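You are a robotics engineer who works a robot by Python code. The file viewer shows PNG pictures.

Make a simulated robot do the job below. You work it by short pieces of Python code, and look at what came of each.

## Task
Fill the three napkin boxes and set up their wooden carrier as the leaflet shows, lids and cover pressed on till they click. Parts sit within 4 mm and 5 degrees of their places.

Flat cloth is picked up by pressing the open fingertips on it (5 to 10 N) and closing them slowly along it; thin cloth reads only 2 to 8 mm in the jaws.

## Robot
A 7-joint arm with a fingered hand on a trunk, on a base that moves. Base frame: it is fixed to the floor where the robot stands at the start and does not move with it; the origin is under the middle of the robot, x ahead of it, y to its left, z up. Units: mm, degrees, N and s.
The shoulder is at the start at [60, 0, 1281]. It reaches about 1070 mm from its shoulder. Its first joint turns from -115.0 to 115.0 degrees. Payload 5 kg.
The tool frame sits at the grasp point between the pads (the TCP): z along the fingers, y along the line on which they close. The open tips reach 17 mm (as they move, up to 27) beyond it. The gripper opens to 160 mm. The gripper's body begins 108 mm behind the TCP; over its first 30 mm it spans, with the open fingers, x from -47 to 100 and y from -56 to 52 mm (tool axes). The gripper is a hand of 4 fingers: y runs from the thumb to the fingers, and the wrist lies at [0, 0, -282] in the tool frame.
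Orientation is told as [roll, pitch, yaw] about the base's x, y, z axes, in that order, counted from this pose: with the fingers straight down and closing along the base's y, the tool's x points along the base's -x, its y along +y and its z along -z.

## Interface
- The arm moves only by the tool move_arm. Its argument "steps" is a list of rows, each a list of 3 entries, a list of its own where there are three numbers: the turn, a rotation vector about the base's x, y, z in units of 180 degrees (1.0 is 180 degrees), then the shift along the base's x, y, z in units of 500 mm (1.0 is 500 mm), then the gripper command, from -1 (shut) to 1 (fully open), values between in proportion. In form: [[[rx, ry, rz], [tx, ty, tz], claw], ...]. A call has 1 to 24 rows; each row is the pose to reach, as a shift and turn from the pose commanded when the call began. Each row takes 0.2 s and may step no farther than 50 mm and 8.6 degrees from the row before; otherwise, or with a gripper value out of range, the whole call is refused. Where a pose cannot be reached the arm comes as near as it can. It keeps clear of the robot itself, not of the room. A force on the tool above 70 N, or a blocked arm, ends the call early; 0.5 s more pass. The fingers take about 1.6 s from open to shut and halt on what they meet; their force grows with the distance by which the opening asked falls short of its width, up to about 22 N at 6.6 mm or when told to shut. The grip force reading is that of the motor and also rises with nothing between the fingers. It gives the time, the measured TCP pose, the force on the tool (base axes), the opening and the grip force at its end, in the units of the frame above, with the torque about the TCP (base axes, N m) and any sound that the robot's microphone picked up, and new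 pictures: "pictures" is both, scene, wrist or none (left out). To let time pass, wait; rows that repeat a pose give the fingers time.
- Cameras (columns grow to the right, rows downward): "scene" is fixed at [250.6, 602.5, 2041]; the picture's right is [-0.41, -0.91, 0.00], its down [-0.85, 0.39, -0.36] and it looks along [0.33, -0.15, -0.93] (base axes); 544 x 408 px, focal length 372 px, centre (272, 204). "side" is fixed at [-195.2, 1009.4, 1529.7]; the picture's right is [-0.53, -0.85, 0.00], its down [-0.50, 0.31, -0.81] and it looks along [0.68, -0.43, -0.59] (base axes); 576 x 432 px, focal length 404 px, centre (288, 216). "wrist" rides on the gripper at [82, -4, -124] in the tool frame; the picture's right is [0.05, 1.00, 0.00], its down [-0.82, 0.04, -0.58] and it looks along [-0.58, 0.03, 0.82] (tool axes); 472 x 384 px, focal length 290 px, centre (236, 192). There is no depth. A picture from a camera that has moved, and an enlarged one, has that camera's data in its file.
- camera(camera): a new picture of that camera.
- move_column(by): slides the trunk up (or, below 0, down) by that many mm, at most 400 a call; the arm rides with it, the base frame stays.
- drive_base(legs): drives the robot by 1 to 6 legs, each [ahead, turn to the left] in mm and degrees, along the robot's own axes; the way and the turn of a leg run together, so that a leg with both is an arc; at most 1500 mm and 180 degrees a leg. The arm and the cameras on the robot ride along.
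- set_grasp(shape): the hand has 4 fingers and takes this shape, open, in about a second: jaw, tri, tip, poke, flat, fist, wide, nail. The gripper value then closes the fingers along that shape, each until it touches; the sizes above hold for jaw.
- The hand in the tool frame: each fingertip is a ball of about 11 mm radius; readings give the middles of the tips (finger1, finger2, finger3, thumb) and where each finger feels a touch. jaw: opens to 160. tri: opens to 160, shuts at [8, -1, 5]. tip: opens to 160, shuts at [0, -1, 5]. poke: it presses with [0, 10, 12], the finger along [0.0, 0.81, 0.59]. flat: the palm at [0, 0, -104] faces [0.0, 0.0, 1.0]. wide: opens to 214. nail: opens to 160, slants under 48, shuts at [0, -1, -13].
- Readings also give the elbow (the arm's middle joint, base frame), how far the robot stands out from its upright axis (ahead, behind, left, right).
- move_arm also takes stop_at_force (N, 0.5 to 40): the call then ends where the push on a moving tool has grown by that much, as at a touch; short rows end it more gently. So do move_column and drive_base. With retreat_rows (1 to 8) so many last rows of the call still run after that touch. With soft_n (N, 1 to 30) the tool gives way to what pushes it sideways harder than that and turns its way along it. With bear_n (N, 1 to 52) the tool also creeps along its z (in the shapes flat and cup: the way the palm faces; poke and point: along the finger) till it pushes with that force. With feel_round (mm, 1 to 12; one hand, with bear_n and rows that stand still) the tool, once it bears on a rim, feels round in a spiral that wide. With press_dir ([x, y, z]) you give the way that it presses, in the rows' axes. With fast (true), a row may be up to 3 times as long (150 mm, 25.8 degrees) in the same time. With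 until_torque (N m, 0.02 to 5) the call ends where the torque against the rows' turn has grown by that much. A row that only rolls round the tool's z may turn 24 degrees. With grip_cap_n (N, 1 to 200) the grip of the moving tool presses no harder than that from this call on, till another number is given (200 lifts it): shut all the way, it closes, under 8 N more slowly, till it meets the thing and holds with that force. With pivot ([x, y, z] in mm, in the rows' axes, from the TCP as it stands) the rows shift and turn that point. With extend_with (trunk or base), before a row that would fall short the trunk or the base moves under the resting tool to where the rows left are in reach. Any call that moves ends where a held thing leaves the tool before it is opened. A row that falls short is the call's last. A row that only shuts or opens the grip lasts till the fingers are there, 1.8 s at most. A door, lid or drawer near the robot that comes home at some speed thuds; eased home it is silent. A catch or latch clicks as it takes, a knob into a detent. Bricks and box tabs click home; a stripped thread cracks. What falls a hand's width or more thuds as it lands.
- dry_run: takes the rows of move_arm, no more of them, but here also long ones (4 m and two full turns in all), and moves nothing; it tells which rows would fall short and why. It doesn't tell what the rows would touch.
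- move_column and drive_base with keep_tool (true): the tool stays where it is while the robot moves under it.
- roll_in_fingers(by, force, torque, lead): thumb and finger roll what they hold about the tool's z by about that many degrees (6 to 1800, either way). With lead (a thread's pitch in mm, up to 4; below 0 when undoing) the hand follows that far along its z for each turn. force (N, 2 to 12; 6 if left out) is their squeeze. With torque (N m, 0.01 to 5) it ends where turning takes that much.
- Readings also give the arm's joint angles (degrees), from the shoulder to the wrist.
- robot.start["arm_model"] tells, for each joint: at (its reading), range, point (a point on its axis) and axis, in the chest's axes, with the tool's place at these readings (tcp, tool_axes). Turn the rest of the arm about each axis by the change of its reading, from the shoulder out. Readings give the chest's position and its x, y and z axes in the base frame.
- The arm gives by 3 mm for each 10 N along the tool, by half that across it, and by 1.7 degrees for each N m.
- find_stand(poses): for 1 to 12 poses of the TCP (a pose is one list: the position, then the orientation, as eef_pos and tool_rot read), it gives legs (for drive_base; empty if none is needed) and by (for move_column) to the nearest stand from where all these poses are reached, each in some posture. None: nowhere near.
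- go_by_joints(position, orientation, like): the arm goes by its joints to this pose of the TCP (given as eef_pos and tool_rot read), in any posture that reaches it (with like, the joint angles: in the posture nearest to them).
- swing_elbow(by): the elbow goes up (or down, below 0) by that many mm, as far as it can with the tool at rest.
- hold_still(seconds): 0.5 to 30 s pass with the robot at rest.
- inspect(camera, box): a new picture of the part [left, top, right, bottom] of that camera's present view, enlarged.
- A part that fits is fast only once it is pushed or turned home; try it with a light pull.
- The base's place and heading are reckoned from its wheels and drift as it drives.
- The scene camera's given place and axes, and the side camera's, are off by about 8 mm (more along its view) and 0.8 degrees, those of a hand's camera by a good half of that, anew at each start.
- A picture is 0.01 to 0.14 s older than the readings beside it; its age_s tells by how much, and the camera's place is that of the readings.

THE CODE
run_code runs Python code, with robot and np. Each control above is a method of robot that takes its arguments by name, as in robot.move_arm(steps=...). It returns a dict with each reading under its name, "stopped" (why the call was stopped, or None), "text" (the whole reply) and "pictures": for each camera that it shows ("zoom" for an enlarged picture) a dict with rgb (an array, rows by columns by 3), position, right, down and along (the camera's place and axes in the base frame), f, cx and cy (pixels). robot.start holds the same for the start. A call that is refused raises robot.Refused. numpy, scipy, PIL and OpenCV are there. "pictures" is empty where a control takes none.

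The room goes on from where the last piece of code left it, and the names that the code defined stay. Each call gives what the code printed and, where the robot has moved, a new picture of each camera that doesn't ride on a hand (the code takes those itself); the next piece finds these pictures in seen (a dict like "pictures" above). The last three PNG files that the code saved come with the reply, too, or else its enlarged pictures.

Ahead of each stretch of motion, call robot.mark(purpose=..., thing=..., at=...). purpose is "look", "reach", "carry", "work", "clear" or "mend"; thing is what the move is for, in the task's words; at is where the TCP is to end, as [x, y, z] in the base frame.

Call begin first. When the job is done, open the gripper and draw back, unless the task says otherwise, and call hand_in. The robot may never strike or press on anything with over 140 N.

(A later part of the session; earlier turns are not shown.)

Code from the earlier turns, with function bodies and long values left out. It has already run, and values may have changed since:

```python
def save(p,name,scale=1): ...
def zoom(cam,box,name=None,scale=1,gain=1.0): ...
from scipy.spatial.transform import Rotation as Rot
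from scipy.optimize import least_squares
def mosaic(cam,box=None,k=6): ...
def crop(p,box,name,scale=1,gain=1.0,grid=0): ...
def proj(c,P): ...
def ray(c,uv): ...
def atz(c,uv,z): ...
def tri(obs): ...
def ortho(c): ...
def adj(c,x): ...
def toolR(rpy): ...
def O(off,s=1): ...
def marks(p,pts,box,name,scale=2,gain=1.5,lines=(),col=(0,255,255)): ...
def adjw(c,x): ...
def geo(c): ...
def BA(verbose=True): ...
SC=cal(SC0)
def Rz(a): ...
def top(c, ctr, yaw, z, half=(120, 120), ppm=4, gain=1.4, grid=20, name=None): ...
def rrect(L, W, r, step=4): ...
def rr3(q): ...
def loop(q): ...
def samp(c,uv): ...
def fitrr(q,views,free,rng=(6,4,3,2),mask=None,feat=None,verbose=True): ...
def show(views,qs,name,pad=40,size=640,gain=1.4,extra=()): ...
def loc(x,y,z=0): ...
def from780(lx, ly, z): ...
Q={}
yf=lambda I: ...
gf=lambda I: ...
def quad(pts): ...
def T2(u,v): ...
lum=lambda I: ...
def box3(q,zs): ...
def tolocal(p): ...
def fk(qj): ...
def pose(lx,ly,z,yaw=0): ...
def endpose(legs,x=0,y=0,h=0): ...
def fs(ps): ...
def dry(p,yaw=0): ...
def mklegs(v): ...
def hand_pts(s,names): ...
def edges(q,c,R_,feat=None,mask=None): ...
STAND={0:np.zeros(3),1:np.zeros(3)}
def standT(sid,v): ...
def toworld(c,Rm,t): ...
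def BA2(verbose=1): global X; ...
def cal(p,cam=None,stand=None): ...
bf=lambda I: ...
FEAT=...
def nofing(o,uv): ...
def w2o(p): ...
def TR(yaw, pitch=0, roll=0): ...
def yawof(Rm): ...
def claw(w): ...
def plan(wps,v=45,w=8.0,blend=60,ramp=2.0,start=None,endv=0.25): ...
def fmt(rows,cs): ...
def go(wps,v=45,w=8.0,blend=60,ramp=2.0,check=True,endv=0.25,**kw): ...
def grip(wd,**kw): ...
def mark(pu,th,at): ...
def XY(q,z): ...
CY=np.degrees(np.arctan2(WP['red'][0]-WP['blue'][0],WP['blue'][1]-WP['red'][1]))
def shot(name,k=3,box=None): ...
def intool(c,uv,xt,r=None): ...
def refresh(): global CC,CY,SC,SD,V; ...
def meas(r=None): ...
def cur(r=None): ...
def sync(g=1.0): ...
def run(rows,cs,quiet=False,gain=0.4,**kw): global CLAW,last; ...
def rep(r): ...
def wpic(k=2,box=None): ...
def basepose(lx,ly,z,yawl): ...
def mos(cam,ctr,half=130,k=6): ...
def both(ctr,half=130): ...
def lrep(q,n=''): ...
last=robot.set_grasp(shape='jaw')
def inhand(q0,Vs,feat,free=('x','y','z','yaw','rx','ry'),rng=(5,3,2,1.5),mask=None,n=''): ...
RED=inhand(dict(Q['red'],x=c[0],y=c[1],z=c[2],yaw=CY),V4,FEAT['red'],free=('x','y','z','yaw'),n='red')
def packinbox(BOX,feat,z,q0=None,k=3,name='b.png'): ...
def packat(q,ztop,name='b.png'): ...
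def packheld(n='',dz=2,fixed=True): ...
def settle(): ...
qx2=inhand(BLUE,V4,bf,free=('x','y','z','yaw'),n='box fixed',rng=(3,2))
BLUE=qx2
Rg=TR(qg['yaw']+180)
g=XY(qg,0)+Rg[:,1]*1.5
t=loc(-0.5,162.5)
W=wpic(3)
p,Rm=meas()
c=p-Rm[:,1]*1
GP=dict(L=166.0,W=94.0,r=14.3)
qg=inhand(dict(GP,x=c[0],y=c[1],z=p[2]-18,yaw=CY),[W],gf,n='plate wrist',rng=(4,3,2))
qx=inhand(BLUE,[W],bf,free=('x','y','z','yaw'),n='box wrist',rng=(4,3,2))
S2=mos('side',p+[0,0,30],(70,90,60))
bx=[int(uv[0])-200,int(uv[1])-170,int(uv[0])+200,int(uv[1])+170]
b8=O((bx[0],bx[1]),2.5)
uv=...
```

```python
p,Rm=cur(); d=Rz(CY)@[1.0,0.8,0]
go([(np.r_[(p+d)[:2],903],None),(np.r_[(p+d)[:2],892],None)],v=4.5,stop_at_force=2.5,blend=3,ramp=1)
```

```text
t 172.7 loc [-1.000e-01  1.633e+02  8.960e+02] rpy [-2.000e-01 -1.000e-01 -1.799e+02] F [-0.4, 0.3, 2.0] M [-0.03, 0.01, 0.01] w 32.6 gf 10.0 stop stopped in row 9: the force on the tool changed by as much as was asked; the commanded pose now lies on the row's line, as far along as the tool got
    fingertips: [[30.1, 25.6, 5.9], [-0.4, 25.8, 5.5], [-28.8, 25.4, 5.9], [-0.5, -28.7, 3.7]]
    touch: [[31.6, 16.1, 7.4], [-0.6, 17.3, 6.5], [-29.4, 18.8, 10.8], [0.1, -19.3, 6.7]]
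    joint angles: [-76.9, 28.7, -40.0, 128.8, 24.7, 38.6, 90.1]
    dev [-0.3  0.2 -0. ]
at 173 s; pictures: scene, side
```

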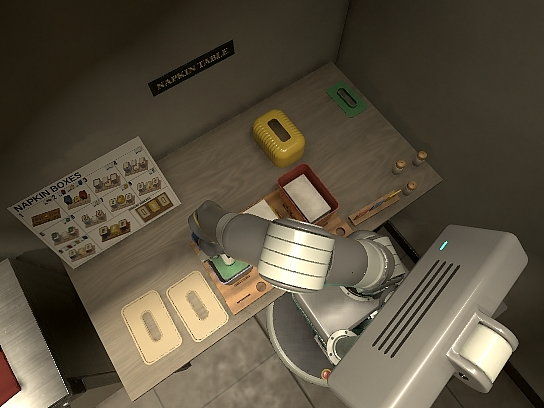

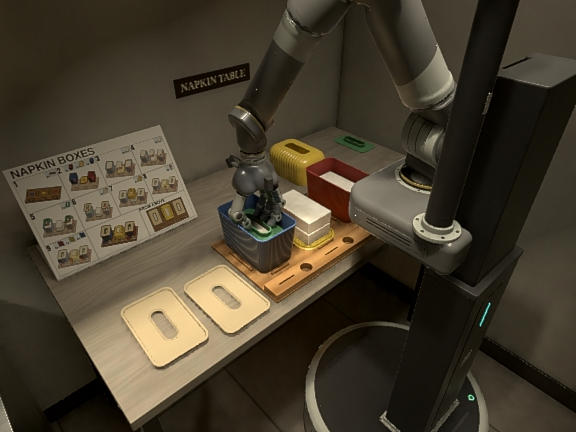

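```python
c=XY(Q['g2'],783); V4=both(c,(95,60,10))
q=Q['g2']=inhand(dict(Q['g2'],z=783),V4,gf,free=('x','y','yaw'),n='g2',rng=(5,3,2))
mark('clear','green plate',loc(0,164,955))
grip(40)
assert 'touch' not in last or last['gripper_force']<1.5
Rg=TR(q['yaw']+180); g=XY(q,0)+Rg[:,1]*1.5; p,Rm=cur()
go([(np.r_[p[:2],935],None)],v=25,endv=0.8,quiet=True)
mark('reach','green plate',g+[0,0,802])
go([(np.r_[p[:2],958],None),(g+[0,0,945],Rg,56),(g+[0,0,830],None)],v=49,blend=[15,60],ramp=1.8)
W=wpic(3)
qg=inhand(q,[W],gf,free=('x','y','z','yaw'),n='g2 wrist',rng=(4,3,2))
marks(W,[],[0,0,1416,1152],'b.png',0.6,1.6,[loop(qg)]);
V4=both(XY(BLUE,895),(110,75,25))
qx2=inhand(BLUE,V4,bf,free=('x','y','z','yaw'),n='box fixed',rng=(3,2))
GC=dict(L=105.9,W=36.0,r=16.2)
qf=inhand(dict(GC,x=BLUE['x'],y=BLUE['y']+1,z=891.5,yaw=CY),V4,lum,free=('x','y','z','yaw'),n='collar fixed',rng=(3,2,1.5))
show(V4,[qf,qx2,dict(qf,**GP,z=qf['z']-13.5)],'a.png',size=600,gain=1.2);
```

```text
{'rx': 0.0, 'ry': 0.0, 'x': 980.4, 'y': -78.1, 'z': 783.0, 'yaw': 11.0, 'L': 166.0, 'W': 94.0, 'r': 14.3} med 0.25 in 0.84
g2 local [ 285.6 -588.2  783. ] yaw 1.27 tilt 0 0
t 174.0 loc [ -1.  164.4 896.6] rpy [  -0.2    0.  -179.9] F [0.0, 2.2, 1.7] M [-0.01, 0.01, -0.01] w 39.1 gf 0.1 stop None
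    mean force: [-0.12, 0.93, 1.48]
    fingertips: [[29.6, 29.1, 6.4], [-0.7, 28.0, 6.0], [-30.1, 29.6, 5.4], [-0.1, -31.3, 3.4]]
    touch: [[29.8, 61.4, -20.0], [0.6, 61.7, -19.6], [-29.4, 61.1, -19.0], [-0.4, -58.1, -18.8]]
    joint angles: [-76.9, 28.7, -40.0, 128.8, 24.8, 38.5, 90.2]
    dev [-1.1  1.2  0.6]
t 179.9 loc [ 286.4 -590.8  830.5] rpy [  -0.2    0.  -178.8] F [0.2, -1.0, -0.2] M [-0.01, -0.02, -0.01] w 55.8 gf 0.0 stop None
    fingertips: [[30.1, 38.0, 5.5], [-0.1, 38.0, 6.1], [-29.5, 38.0, 6.3], [0.7, -40.5, 4.1]]
    joint angles: [29.7, 79.8, -33.9, 33.6, 10.2, 86.1, 14.9]
    dev [ 0.8 -1.1  0.5]
{'rx': 0.0, 'ry': 0.0, 'x': 982.1, 'y': -77.4, 'z': 783.2, 'yaw': 11.1, 'L': 166.0, 'W': 94.0, 'r': 14.3} med 0.04 in 0.93
g2 wrist local [ 287.4 -587.8  783.2] yaw 1.33 tilt 0 0
{'rx': 0.0, 'ry': 0.0, 'x': 573.4, 'y': 613.7, 'z': 915.2, 'yaw': 9.8, 'L': 199.7, 'W': 125.8, 'r': 20.6} med 0.13 in 0.91
box fixed local [  1.9 162.6 915.2] yaw -0.02 tilt 0 0
{'rx': 0.0, 'ry': 0.0, 'L': 105.9, 'W': 36.0, 'r': 16.2, 'x': 572.8, 'y': 615.3, 'z': 890.7, 'yaw': 9.7} med 0.04 in 1.0
collar fixed local [  1.6 164.2 890.7] yaw -0.03 tilt 0 0
at 180 s; pictures: scene, side, b.png, a.png
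```

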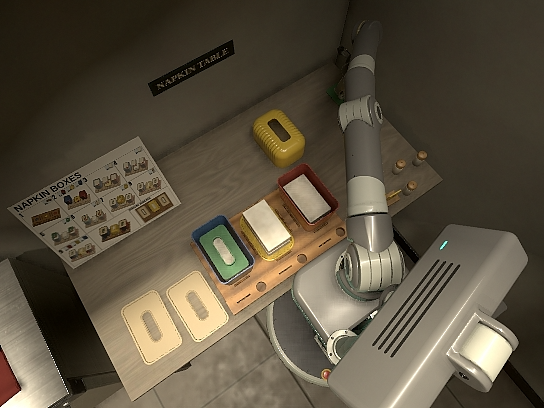

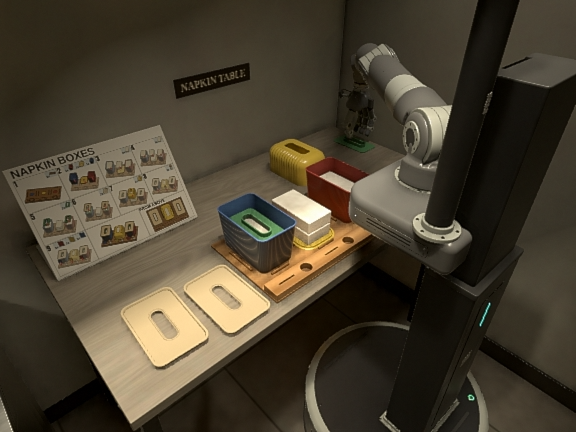

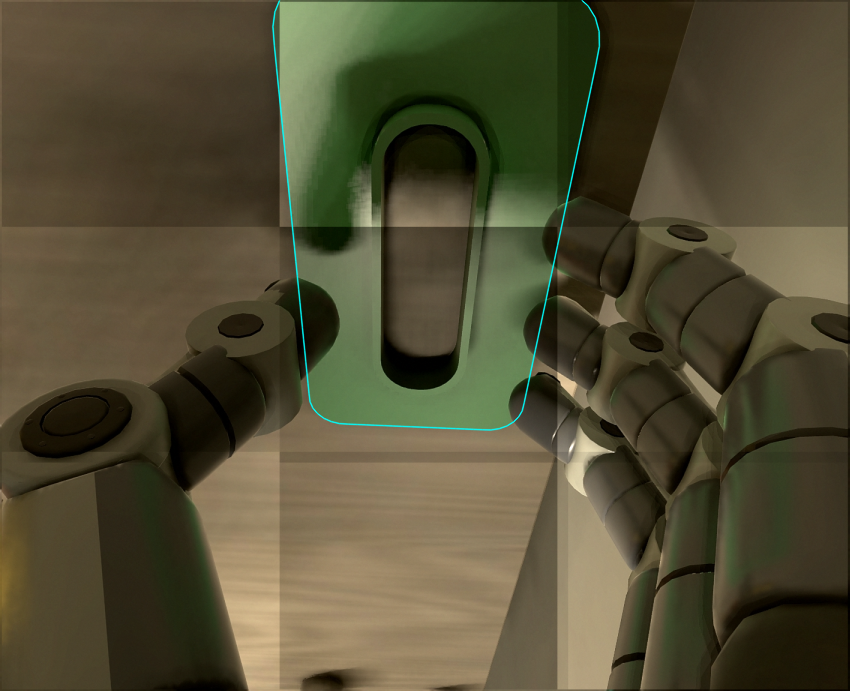

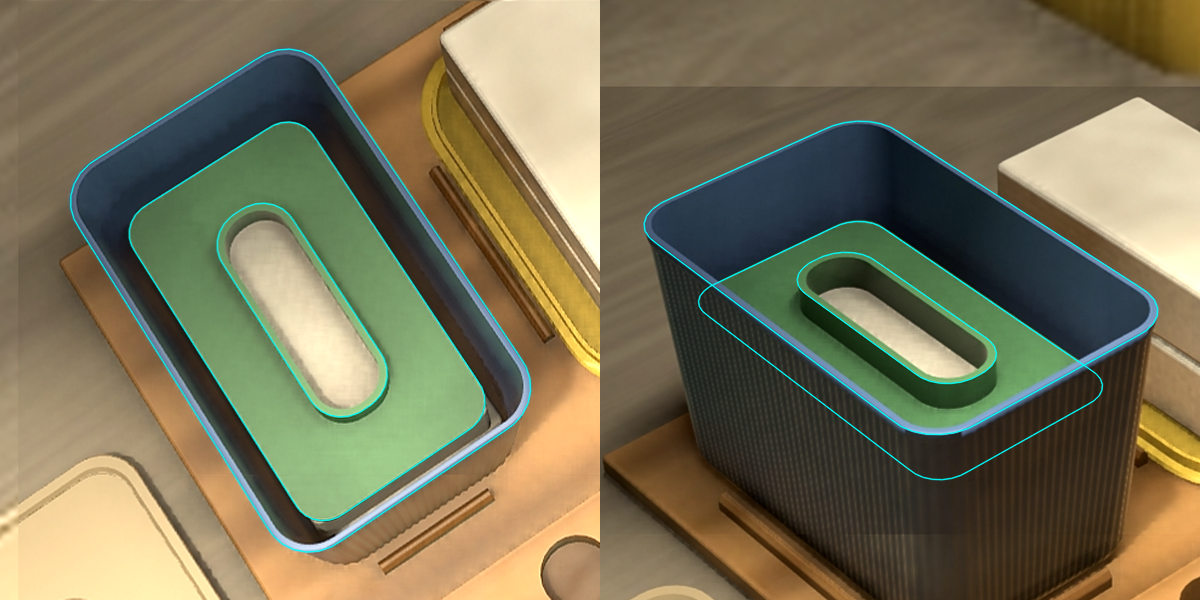

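```python
BLUE=qx2
Rg=TR(qg['yaw']+180); g=XY(qg,0)+Rg[:,1]*1.5+Rz(CY)@[-0.8,0,0]
go([(g+[0,0,808],Rg),(g+[0,0,798],None)],v=4.5,stop_at_force=2.5,ramp=1,blend=3)
run(np.zeros((3,6)),[-1]*3,grip_cap_n=10)
assert last['gripper_force']>7 and 28<last['grip_width']<37
t=loc(0.3,-165.5)
mark('carry','green plate',t+[0,0,897])
p,Rm=cur()
go([(p+Rz(CY)@[-10,10,165],None),(t+[0,0,962],TR(CY+180)),(t+[0,0,922],None)],v=46,blend=[70,18],ramp=3)
W=wpic(3); p,Rm=meas(); c=p-Rm[:,1]*1
qg=inhand(dict(GP,x=c[0],y=c[1],z=p[2]-18,yaw=CY),[W],gf,n='plate wrist',rng=(4,3,2))
qx=inhand(RED,[W],FEAT['red'],free=('x','y','z','yaw'),n='box wrist',rng=(4,3,2))
marks(W,[],[0,0,1416,1152],'b.png',0.6,1.4,[loop(qg),loop(qx)]);
```

```text
t 182.2 loc [ 286.2 -590.1  800.8] rpy [-1.000e-01  0.000e+00 -1.788e+02] F [0.1, 1.0, 1.3] M [-0.01, 0.03, -0.02] w 55.7 gf 0.0 stop stopped in row 9: the force on the tool changed by as much as was asked; the commanded pose now lies on the row's line, as far along as the tool got
    fingertips: [[30.1, 38.0, 5.5], [-0.1, 38.0, 6.1], [-29.5, 38.0, 6.3], [0.7, -40.5, 4.1]]
    touch: [-, [0.7, 37.8, 17.4], [-30.1, 38.0, 19.4], -]
    joint angles: [30.2, 82.6, -33.3, 31.9, 10.9, 84.1, 16.2]
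    dev [-0.4 -0.7 -0. ]
t 183.5 loc [ 286.1 -590.1  801. ] rpy [  -0.2    0.  -178.8] F [0.8, -0.4, 1.3] M [0.05, 0.01, -0.04] w 35.0 gf 0.1 stop None
    mean force: [-0.08, 0.08, 0.6]
    fingertips: [[30.7, 24.4, 6.5], [0.6, 25.8, 6.1], [-29.7, 25.7, 5.3], [-0.1, -31.8, 4.1]]
    touch: [[29.7, 15.5, 6.0], [-0.1, 15.9, 6.2], [-30.2, 15.8, 5.9], [0.0, -27.5, 10.9]]
    joint angles: [30.2, 82.6, -33.2, 31.8, 10.9, 84.2, 16.1]
    dev [-0.4 -0.6  0.2]
Traceback (most recent call last):
  File "code82", line 6, in <module>
    assert last['gripper_force']>7 and 28<last['grip_width']<37
           ^^^^^^^^^^^^^^^^^^^^^^^^^^^^^^^^^^^^^^^^^^^^^^^^^^^^
AssertionError
at 184 s; pictures: scene, side
```

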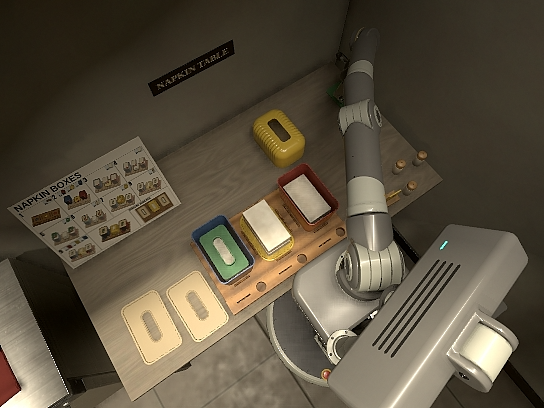

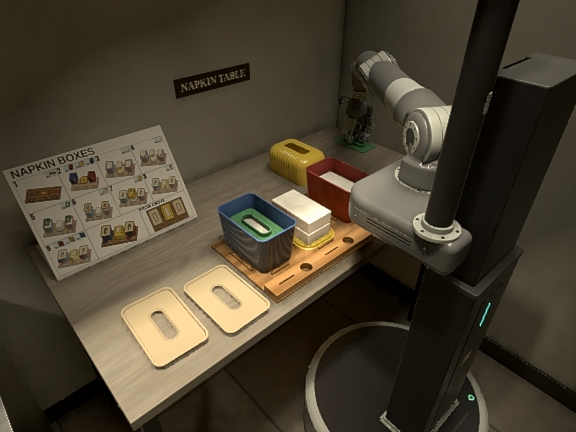

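```python
run(np.zeros((2,6)),[-1]*2)
assert last['gripper_force']>7 and 28<last['grip_width']<37
t=loc(0.3,-165.5)
mark('carry','green plate',t+[0,0,897])
p,Rm=cur()
go([(p+Rz(CY)@[-10,10,165],None),(t+[0,0,962],TR(CY+180)),(t+[0,0,922],None)],v=46,blend=[70,18],ramp=3)
W=wpic(3); p,Rm=meas(); c=p-Rm[:,1]*1
qg=inhand(dict(GP,x=c[0],y=c[1],z=p[2]-18,yaw=CY),[W],gf,n='plate wrist',rng=(4,3,2))
qx=inhand(RED,[W],FEAT['red'],free=('x','y','z','yaw'),n='box wrist',rng=(4,3,2))
marks(W,[],[0,0,1416,1152],'b.png',0.6,1.4,[loop(qg),loop(qx)]);
```

```text
t 184.4 loc [ 286.4 -589.9  800.7] rpy [-1.000e-01  0.000e+00 -1.788e+02] F [-0.7, -0.2, 0.4] M [0.01, -0.04, 0.02] w 33.5 gf 10.0 stop None
    mean force: [-0.12, 0.01, 0.4]
    fingertips: [[29.1, 23.6, 6.4], [0.0, 23.8, 5.7], [-29.7, 24.7, 6.1], [-0.2, -29.8, 3.7]]
    touch: [[29.6, 17.8, 9.8], [-0.4, 15.7, 6.4], [-30.2, 15.6, 5.7], [0.3, -20.2, 5.6]]
    joint angles: [30.2, 82.5, -33.2, 32.0, 11.0, 84.1, 16.1]
    dev [-0.2 -0.4 -0.1]
t 188.6 loc [  -0.  -165.1  923. ] rpy [ 1.000e-01 -1.000e-01 -1.798e+02] F [0.0, -0.1, -0.2] M [-0.02, 0.02, 0.01] w 32.9 gf 9.5 stop None
    fingertips: [[29.1, 23.6, 6.4], [0.0, 23.8, 5.7], [-29.7, 24.7, 6.1], [-0.2, -29.8, 3.7]]
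    touch: [[30.3, 15.8, 6.4], [0.2, 15.6, 5.1], [-29.3, 15.9, 5.5], [-0.3, -20.1, 5.0]]
    joint angles: [-31.5, 13.3, -44.3, 143.8, 11.5, 32.5, 51.6]
    dev [-0.3  0.4  1. ]
{'rx': -0.1, 'ry': 0.3, 'L': 166.0, 'W': 94.0, 'r': 14.3, 'x': 628.4, 'y': 292.3, 'z': 904.4, 'yaw': 9.7} med 0.03 in 0.95
plate wrist local [   1.5 -163.5  904.4] yaw -0.05 tilt -0.1 0.3
{'rx': 0.0, 'ry': 0.0, 'x': 628.8, 'y': 289.3, 'z': 915.7, 'yaw': 9.7, 'L': 200.3, 'W': 125.8, 'r': 20.4} med 0.03 in 1.0
box wrist local [   1.5 -166.5  915.7] yaw -0.05 tilt 0 0
at 189 s; pictures: scene, side, b.png
```

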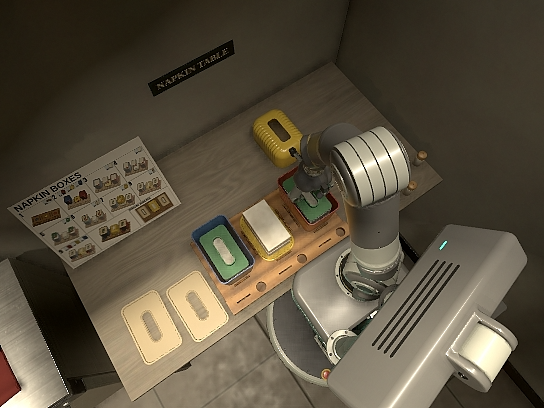

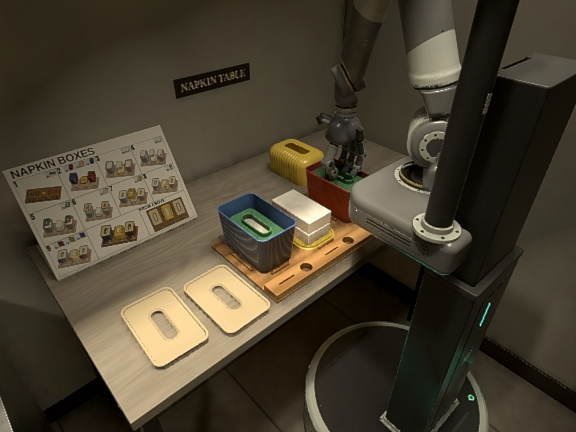

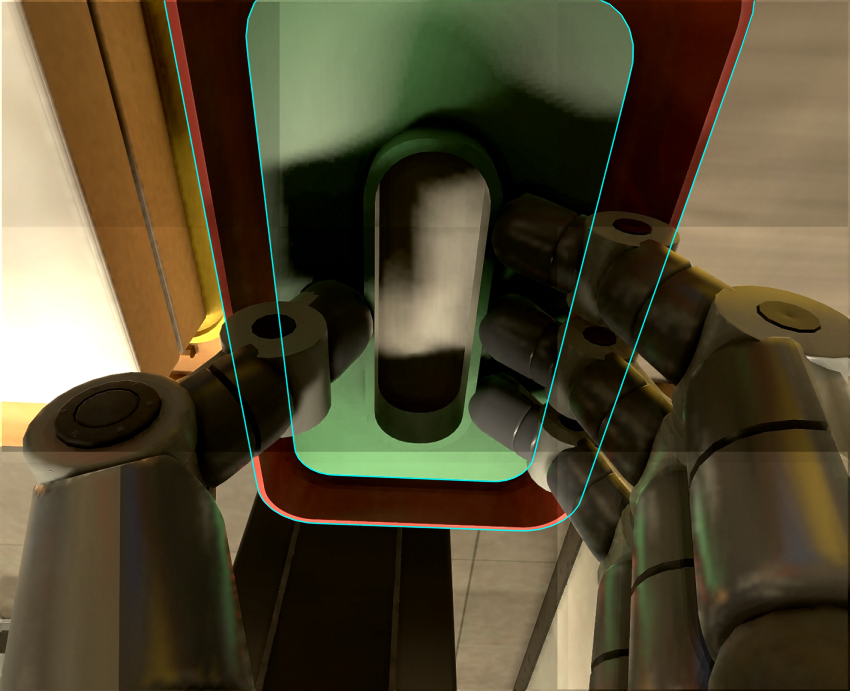

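```python
p,Rm=cur(); d=Rz(CY)@[-0.6,-1.3,0]
go([(np.r_[(p+d)[:2],899],None)],v=9,ramp=1.5)
mark('clear','green plate',loc(0,-165,955))
grip(39)
p,Rm=cur()
go([(np.r_[p[:2],948],None)],v=25,quiet=True)
W=wpic(3)
qg=inhand(dict(GP,x=RED['x'],y=RED['y'],z=877.5,yaw=CY),[W],gf,free=('x','y','z','yaw'),n='plate wrist',rng=(4,3,2))
qx=inhand(RED,[W],FEAT['red'],free=('x','y','z','yaw'),n='box wrist',rng=(4,3,2))
marks(W,[],[0,0,1416,1152],'b.png',0.6,1.4,[loop(qg),loop(qx)]);
lrep(Q['lid1'],'lid1'); lrep(Q['lid2'],'lid2')
top(SC,loc(-65,404),CY,796.5,(125,175),4,1.0,10,'a.png');
```

```text
t 190.0 loc [ 6.000e-01 -1.665e+02  9.004e+02] rpy [ 1.000e-01 -1.000e-01 -1.798e+02] F [-0.1, -0.4, -0.6] M [-0.03, 0.06, 0.04] w 32.9 gf 10.1 stop None
    fingertips: [[29.1, 23.6, 6.4], [0.0, 23.8, 5.7], [-29.7, 24.7, 6.1], [-0.2, -29.8, 3.7]]
    touch: [[30.3, 15.8, 6.1], [0.5, 16.2, 5.9], [-29.9, 16.0, 6.3], [0.8, -19.9, 5.3]]
    joint angles: [-26.3, 17.3, -39.3, 144.3, 19.5, 28.5, 46.0]
    dev [1.  0.2 1.4]
t 191.3 loc [ 7.000e-01 -1.661e+02  9.003e+02] rpy [ 1.000e-01 -1.000e-01 -1.798e+02] F [-0.2, 1.4, -0.6] M [-0.05, -0.01, 0.01] w 37.6 gf 0.1 stop None
    mean force: [-0.27, 0.68, -0.18]
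    fingertips: [[29.2, 28.6, 5.4], [0.1, 28.5, 6.3], [-30.3, 29.2, 5.9], [0.1, -32.0, 4.1]]
    touch: [[29.6, 61.0, -15.9], [0.6, 61.1, -16.1], [-29.6, 61.1, -15.9], -]
    joint angles: [-26.4, 17.3, -39.3, 144.3, 19.5, 28.5, 46.1]
    dev [0.9 0.5 1. ]
{'rx': 0.0, 'ry': 0.0, 'L': 166.0, 'W': 94.0, 'r': 14.3, 'x': 627.9, 'y': 290.8, 'z': 879.4, 'yaw': 10.0} med 0.06 in 0.97
plate wrist local [ 8.000e-01 -1.649e+02  8.794e+02] yaw 0.19 tilt 0 0
{'rx': 0.0, 'ry': 0.0, 'x': 628.6, 'y': 289.1, 'z': 916.8, 'yaw': 9.8, 'L': 200.3, 'W': 125.8, 'r': 20.4} med 0.04 in 0.98
box wrist local [   1.2 -166.7  916.8] yaw -0.01 tilt 0 0
lid1 local [-79.1 327.4 796. ] yaw 1.29 tilt 0 0
lid2 local [-52.3 480.9 796.1] yaw -1.74 tilt 0 0
at 193 s; pictures: scene, side, b.png, a.png
```

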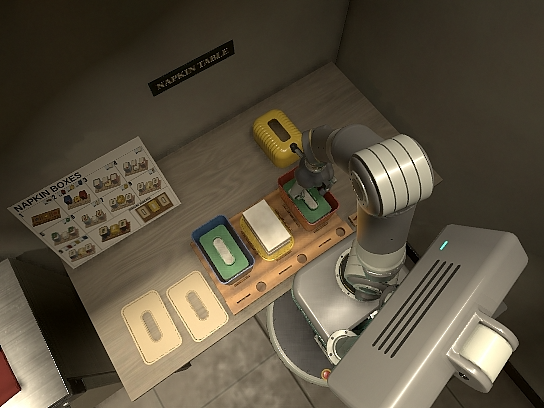

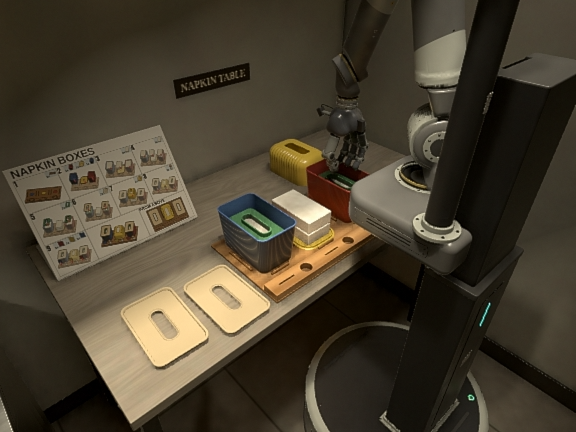

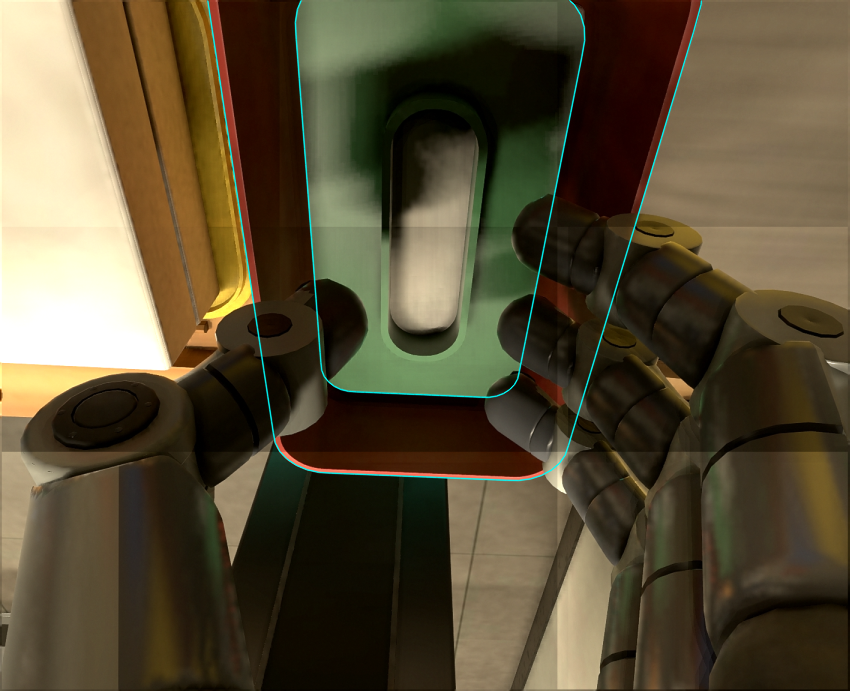

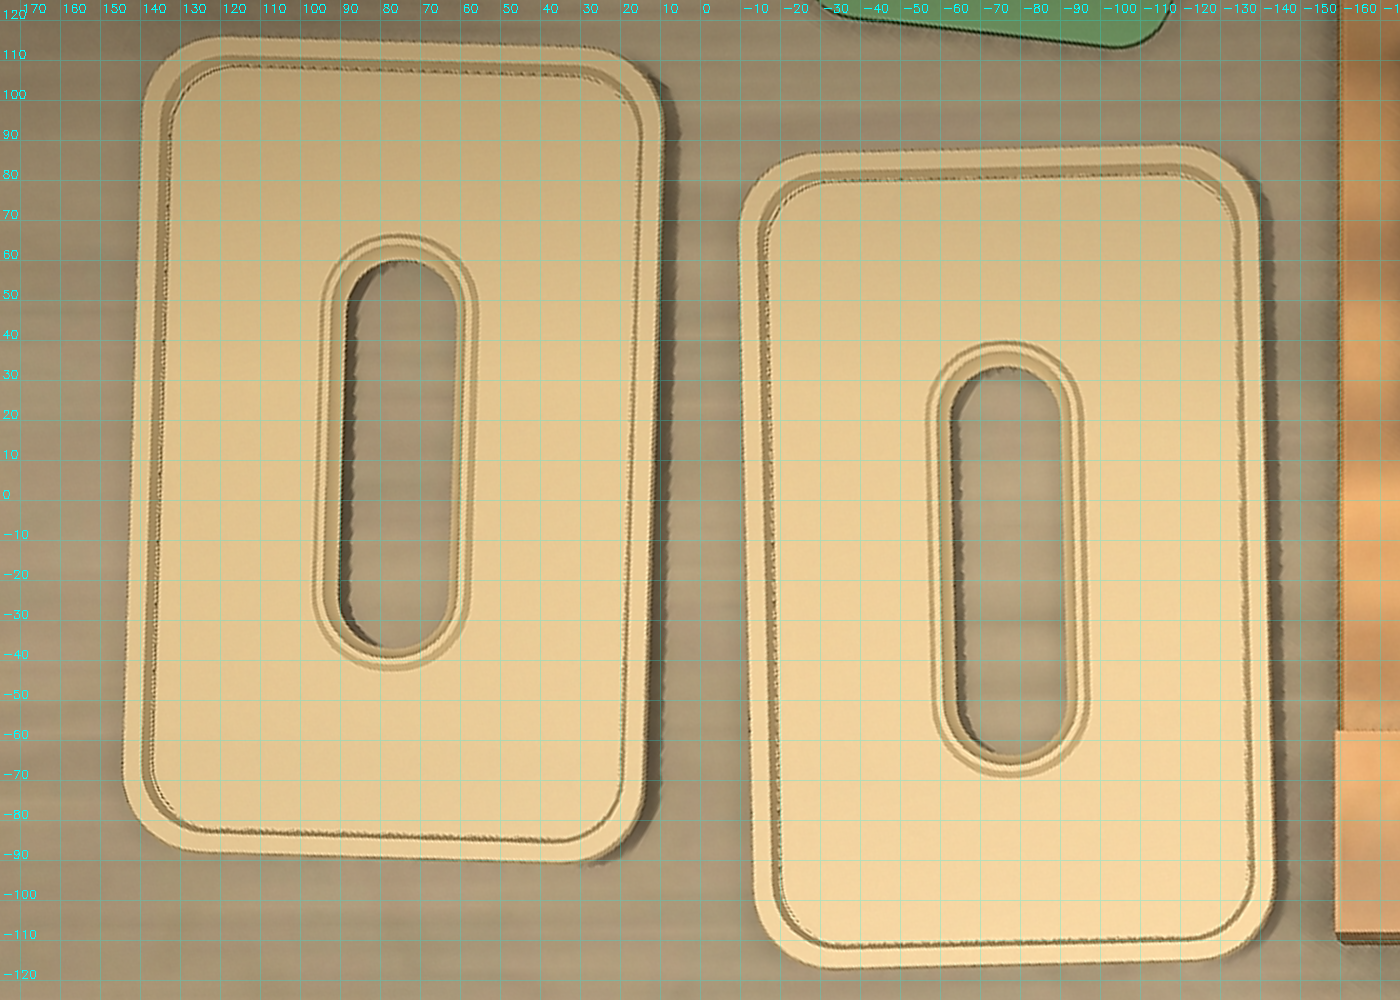

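```python
q=Q['lid2']; V4=both(XY(q,790),(110,75,12))
s1=fitrr(dict(q,z=793,L=100,W=29,r=14),V4,['z','L','W'],rng=(2,1.5,1))
s2=fitrr(dict(q,z=793.5,L=109,W=39,r=19),V4,['z','L','W'],rng=(1.5,1,1))
s3=fitrr(dict(q,z=796,L=194,W=120,r=16),V4,['z','L','W'],rng=(1.5,1,1),feat=lambda I:-lum(I))
uv=proj(V4[1],XY(q,793))[0]
marks(V4[1],[],[uv[0]-130,uv[1]-120,uv[0]+130,uv[1]+120],'a.png',4,1.1,[]);
uv=proj(V4[1],XY(q,788)+Rz(q['yaw'])@[-95,30,0])[0]
marks(V4[1],[],[uv[0]-160,uv[1]-120,uv[0]+160,uv[1]+100],'b.png',3.5,2.5,[loop(q),loop(dict(q,z=780,L=192,W=118,r=15))]);
uv=proj(V4[1],XY(q,793))[0]
marks(V4[1],[],[uv[0]-130,uv[1]-120,uv[0]+130,uv[1]+120],'c.png',3,1.1,[loop(s1),loop(s2)]);
```

```text
{'x': 466.0, 'y': 918.2, 'z': 790.5, 'yaw': 8.0, 'L': 97.9, 'W': 27.8, 'r': 14.0} med 0.13 in 0.91
{'x': 466.0, 'y': 918.2, 'z': 792.7, 'yaw': 8.0, 'L': 109.9, 'W': 39.9, 'r': 19.0} med 0.12 in 0.9
{'x': 466.0, 'y': 918.2, 'z': 796.5, 'yaw': 8.0, 'L': 194.4, 'W': 120.7, 'r': 16.0} med 0.16 in 0.99
at 193 s; pictures: a.png, b.png, c.png
```

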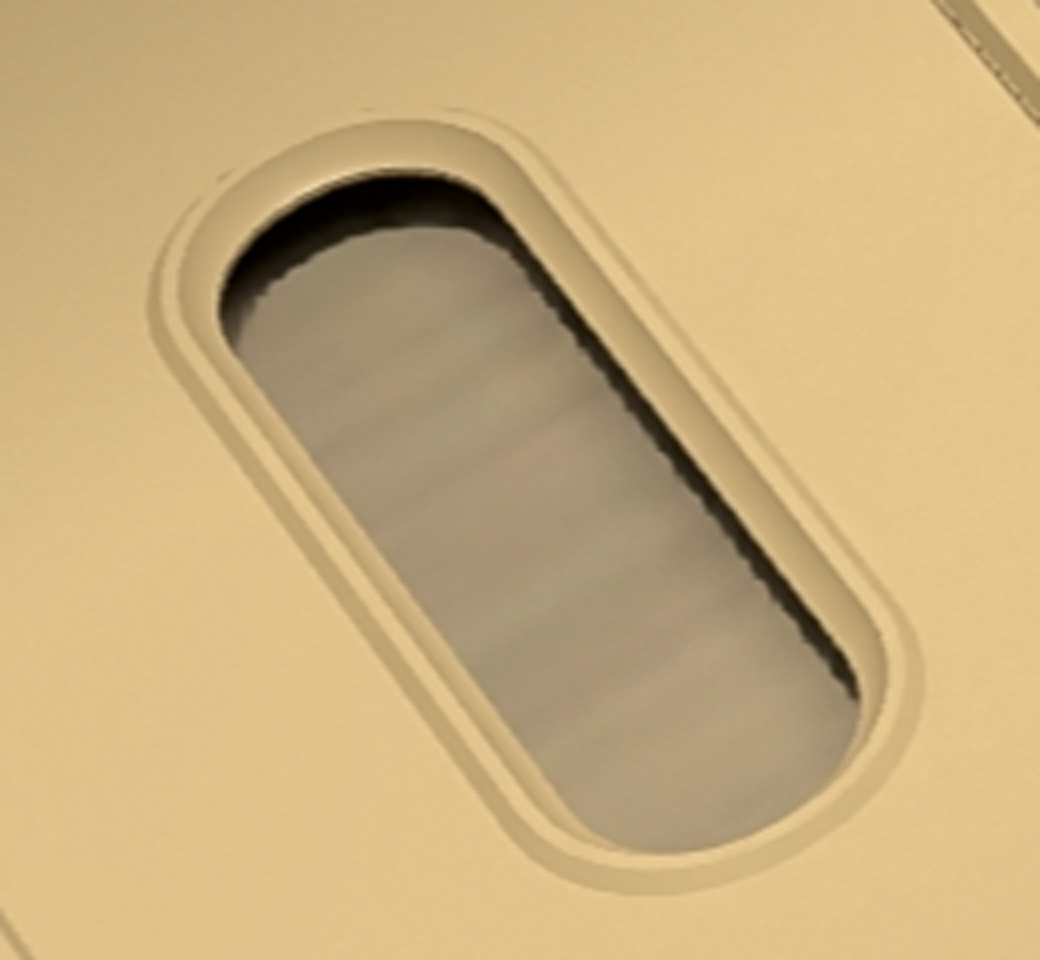

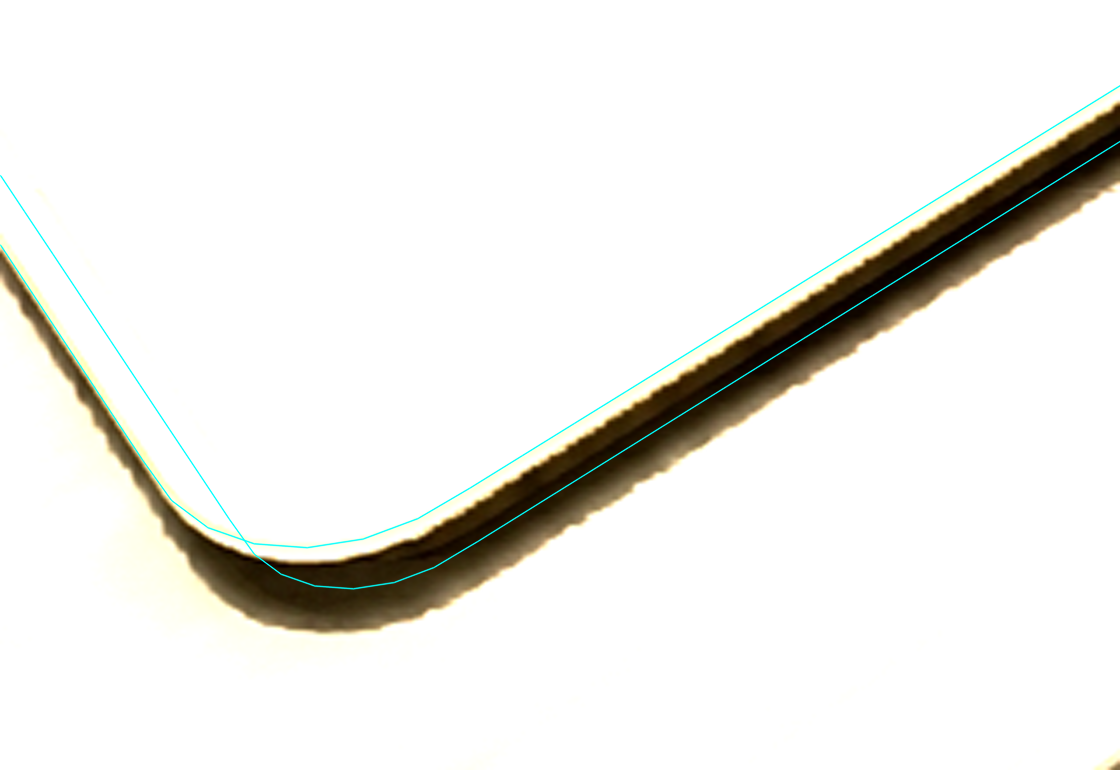

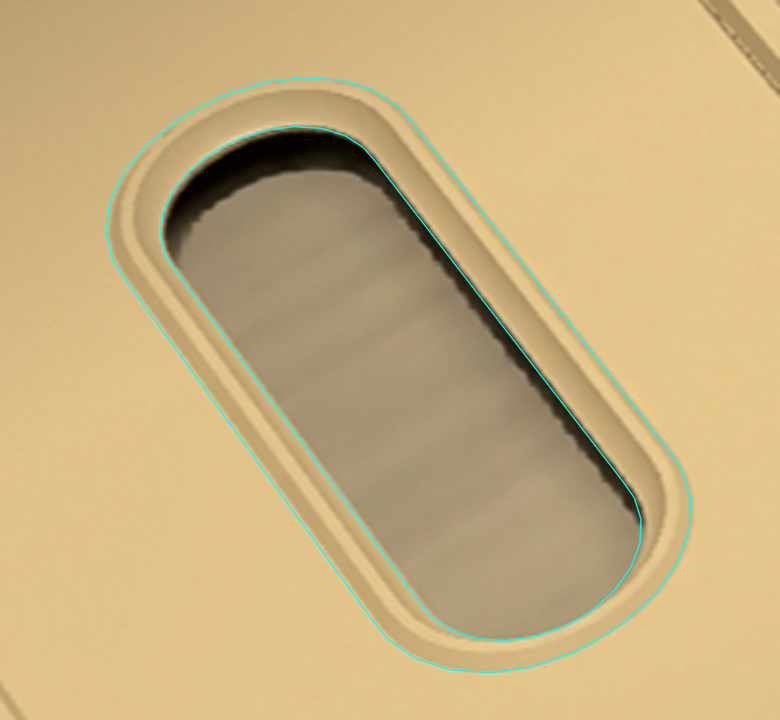

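```python
RED=inhand(RED,[mos('scene',XY(RED,915),(110,75,15))],FEAT['red'],free=('x','y','yaw'),n='red scene',rng=(3,2)) and RED
q=Q['lid2']; Rg=TR(q['yaw']+180); g=XY(q,0)-Rg[:,1]*40.3+Rz(CY)@[-1.2,1.2,0]; p,Rm=cur()
mark('reach','lid',g+[0,0,799])
go([(loc(15,120,960),None,59),(g+[0,0,935],Rg),(g+[0,0,828],None)],v=48,blend=[100,70],ramp=2.5)
LD=dict(L=203.7,W=130.3,r=20.4); red_=lambda I:I[...,0]
def lidat(q,W,free=('x','y','z','yaw'),n='lid wrist'):
    ql=inhand(dict(q,L=194.4,W=120.7,r=16,z=q['z']+0.4),[W],lambda I:-lum(I),free=free,n=n+' inner',rng=(2.5,2,1.5,1))
    return ql
W=wpic(3)
qo=inhand(q,[W],red_,free=('x','y','z','yaw'),n='lid outer',rng=(4,3,2)); lrep(q,'prior')
marks(W,[],[0,0,1416,1152],'b.png',0.7,1.0,[loop(qo),loop(dict(qo,L=97.9,W=27.8,r=13.8,z=qo['z']-5.6))]);
```

```text
{'rx': 0.0, 'ry': 0.0, 'x': 628.7, 'y': 289.1, 'z': 915.3, 'yaw': 9.8, 'L': 200.3, 'W': 125.8, 'r': 20.4} med 0.14 in 0.98
red scene local [   1.3 -166.7  915.3] yaw 0.0 tilt 0 0
t 196.8 loc [-52.3 522.6 827.4] rpy [1.000e-01 2.000e-01 1.786e+02] F [0.3, -1.2, -0.1] M [-0.03, 0.0, 0.01] w 58.6 gf 0.0 stop None
    fingertips: [[29.9, 40.8, 7.3], [-0.4, 40.5, 6.2], [-29.5, 40.5, 6.7], [0.6, -42.5, 3.6]]
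    joint angles: [-81.5, 60.8, -22.9, 71.5, 8.7, 61.4, 128.4]
    dev [ 0.   0.2 -0.6]
{'rx': 0.0, 'ry': 0.0, 'x': 473.6, 'y': 921.1, 'z': 798.2, 'yaw': 8.2, 'L': 203.7, 'W': 130.3, 'r': 20.3} med 0.07 in 0.92
lid outer local [-44.4 482.4 798.2] yaw -1.55 tilt 0 0
prior local [-52.3 480.9 796.1] yaw -1.74 tilt 0 0
at 197 s; pictures: scene, side, b.png
```

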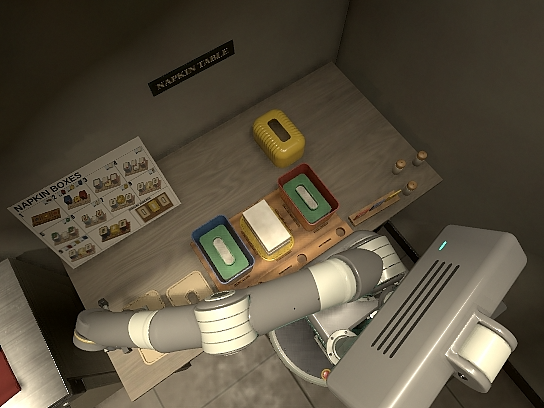

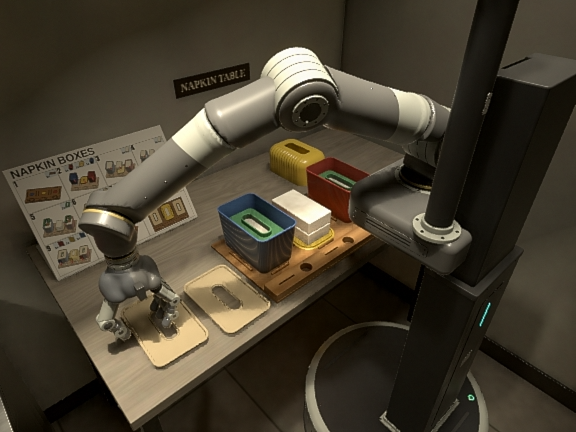

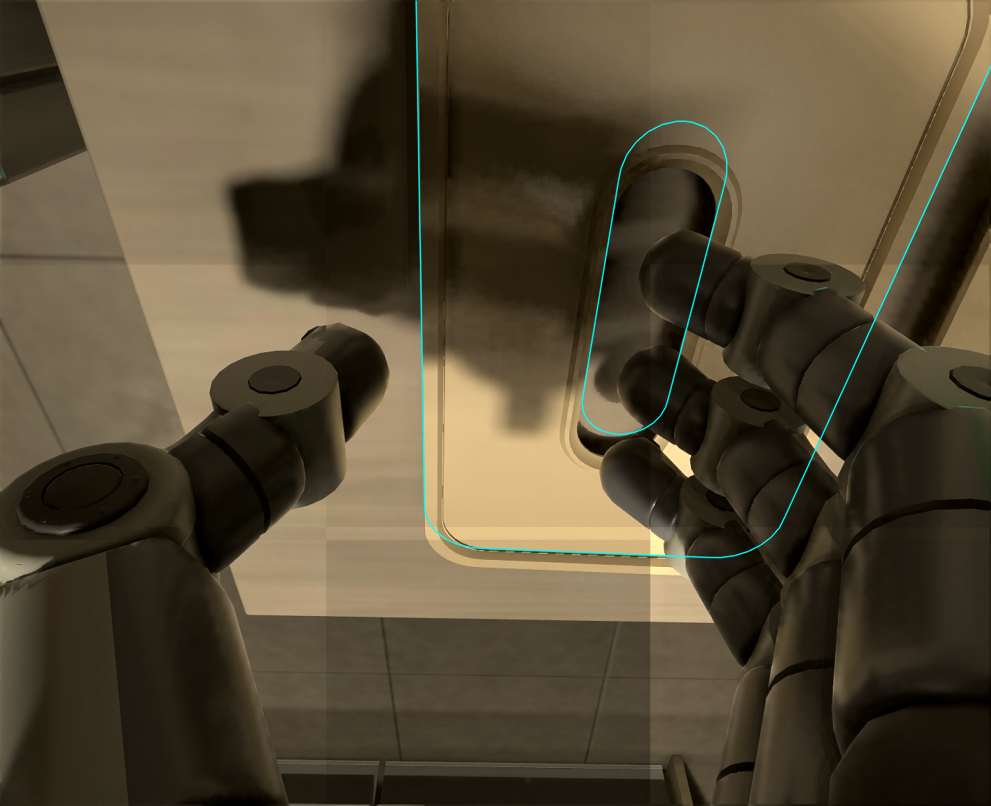

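```python
def sub(q,s):
    M=Rz(q['yaw'])@Rot.from_euler('xy',[q.get('rx',0),q.get('ry',0)],degrees=True).as_matrix()
    c=XY(q,q['z'])+M[:,2]*s[3]
    return dict(q,x=c[0],y=c[1],z=c[2],L=s[0],W=s[1],r=s[2])
def fitmulti(q,parts,views,free,rng=(3,2,1.5),n='',mask=None):
    q=dict(dict(rx=0,ry=0),**q)
    for R_ in rng:
        obs=[(s,c)+edges(sub(q,s),c,R_,s[4],mask) for s in parts for c in views]
        def res(x):
            qq=dict(q); qq.update(zip(free,x)); PP={id(s):rr3(sub(qq,s))[0] for s in parts}
            return np.concatenate([(((proj(c,PP[id(s)])-e)*nn).sum(1)/ppm)[ok] for s,c,e,nn,ok,ppm in obs])
        s_=least_squares(res,[q[k] for k in free],loss='cauchy',f_scale=max(0.3,R_/8)); q.update(zip(free,s_.x))
    rr=res(s_.x); lrep(q,n+' (med %.2f in %.2f)'%(np.median(abs(rr)),(abs(rr)<.7).mean()))
    return q
LID=[(203.7,130.3,20.4,0,None),(97.9,27.8,13.8,-5.6,None)]
def loops(q,parts): return [loop(sub(q,s)) for s in parts]
qo=fitmulti(dict(q,x=q['x']-1,y=q['y']+2),LID,[W],['x','y','z','yaw'],n='lid wrist')
marks(W,[],[0,0,1416,1152],'b.png',0.7,1.0,loops(qo,LID));
```

```text
lid wrist (med 0.18 in 0.63) local [-53.7 482.4 795.8] yaw -2.01 tilt 0 0
at 197 s; pictures: b.png
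```

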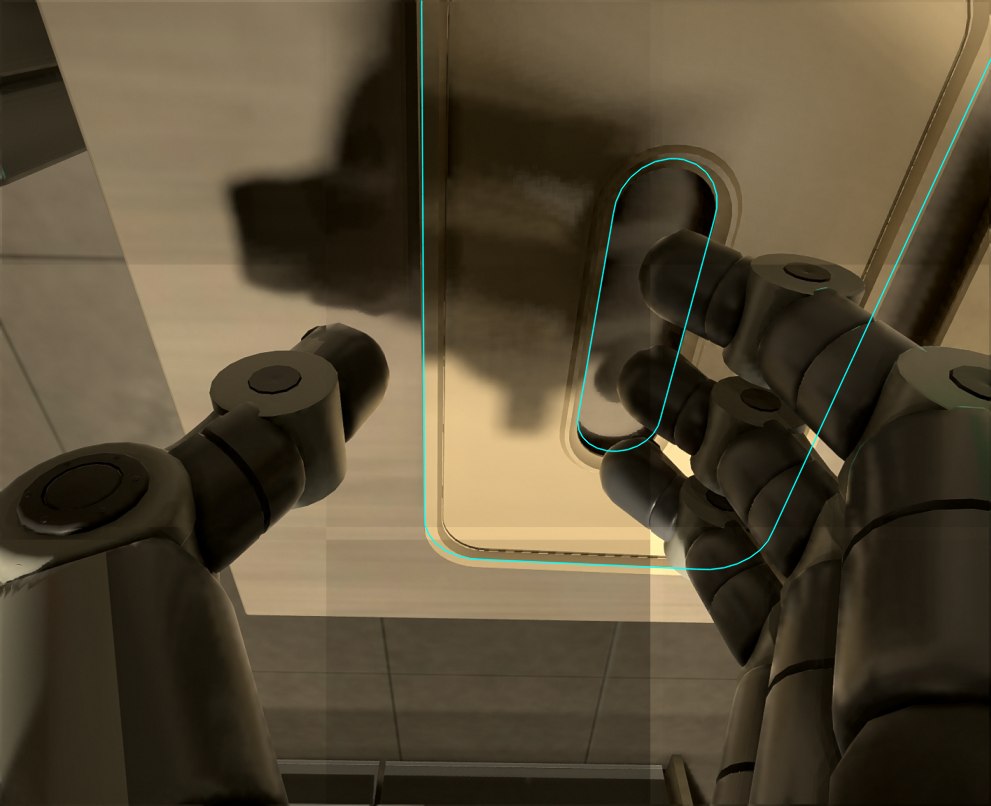

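```python
dv=Rz(CY)@[0.6,1.0,0]; STAND[1]=STAND[1]+[dv[0],dv[1],-0.22]; print(STAND)
W=wpic(3)
qo=fitmulti(dict(q,x=q['x']-1,y=q['y']+1),LID,[W],['x','y','z','yaw'],n='lid wrist')
marks(W,[],[0,0,1416,1152],'b.png',0.7,1.0,loops(qo,LID));
```

```text
{0: array([0., 0., 0.]), 1: array([2.03118271, 0.12776815, 0.04873779])}
lid wrist (med 0.19 in 0.61) local [-50.8 482.1 795.8] yaw -2.27 tilt 0 0
at 197 s; pictures: b.png
```

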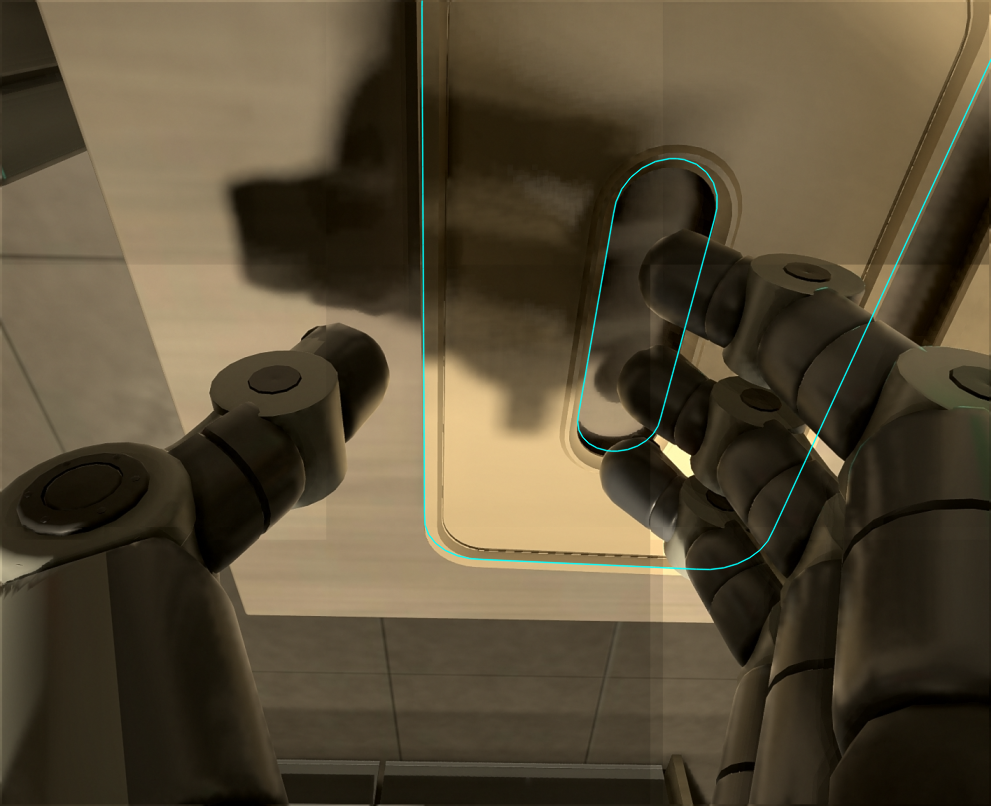

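```python
q=Q['lid2']; Rg=TR(q['yaw']+180); g=XY(q,0)-Rg[:,1]*40.8+Rz(CY)@[-0.5,0.4,0]
go([(g+[0,0,808],Rg),(g+[0,0,795],None)],v=4.5,stop_at_force=2.5,ramp=1,blend=3)
zoom('wrist',[140,90,400,290],'a.png',2,1.6);
```

```text
t 199.1 loc [-49.8 523.1 799.1] rpy [1.000e-01 2.000e-01 1.784e+02] F [-0.1, -0.7, 0.7] M [-0.04, -0.01, 0.0] w 58.7 gf 0.0 stop stopped in row 9: the force on the tool changed by as much as was asked; the commanded pose now lies on the row's line, as far along as the tool got
    fingertips: [[30.3, 40.0, 5.8], [-0.4, 40.5, 6.2], [-29.5, 40.5, 6.7], [0.6, -42.5, 3.6]]
    touch: [[26.4, 40.0, 18.8], -, -, -]
    joint angles: [-81.2, 63.7, -22.2, 70.7, 10.1, 58.9, 129.1]
    dev [1.7 1.  0. ]
at 199 s; pictures: scene, side, a.png
```

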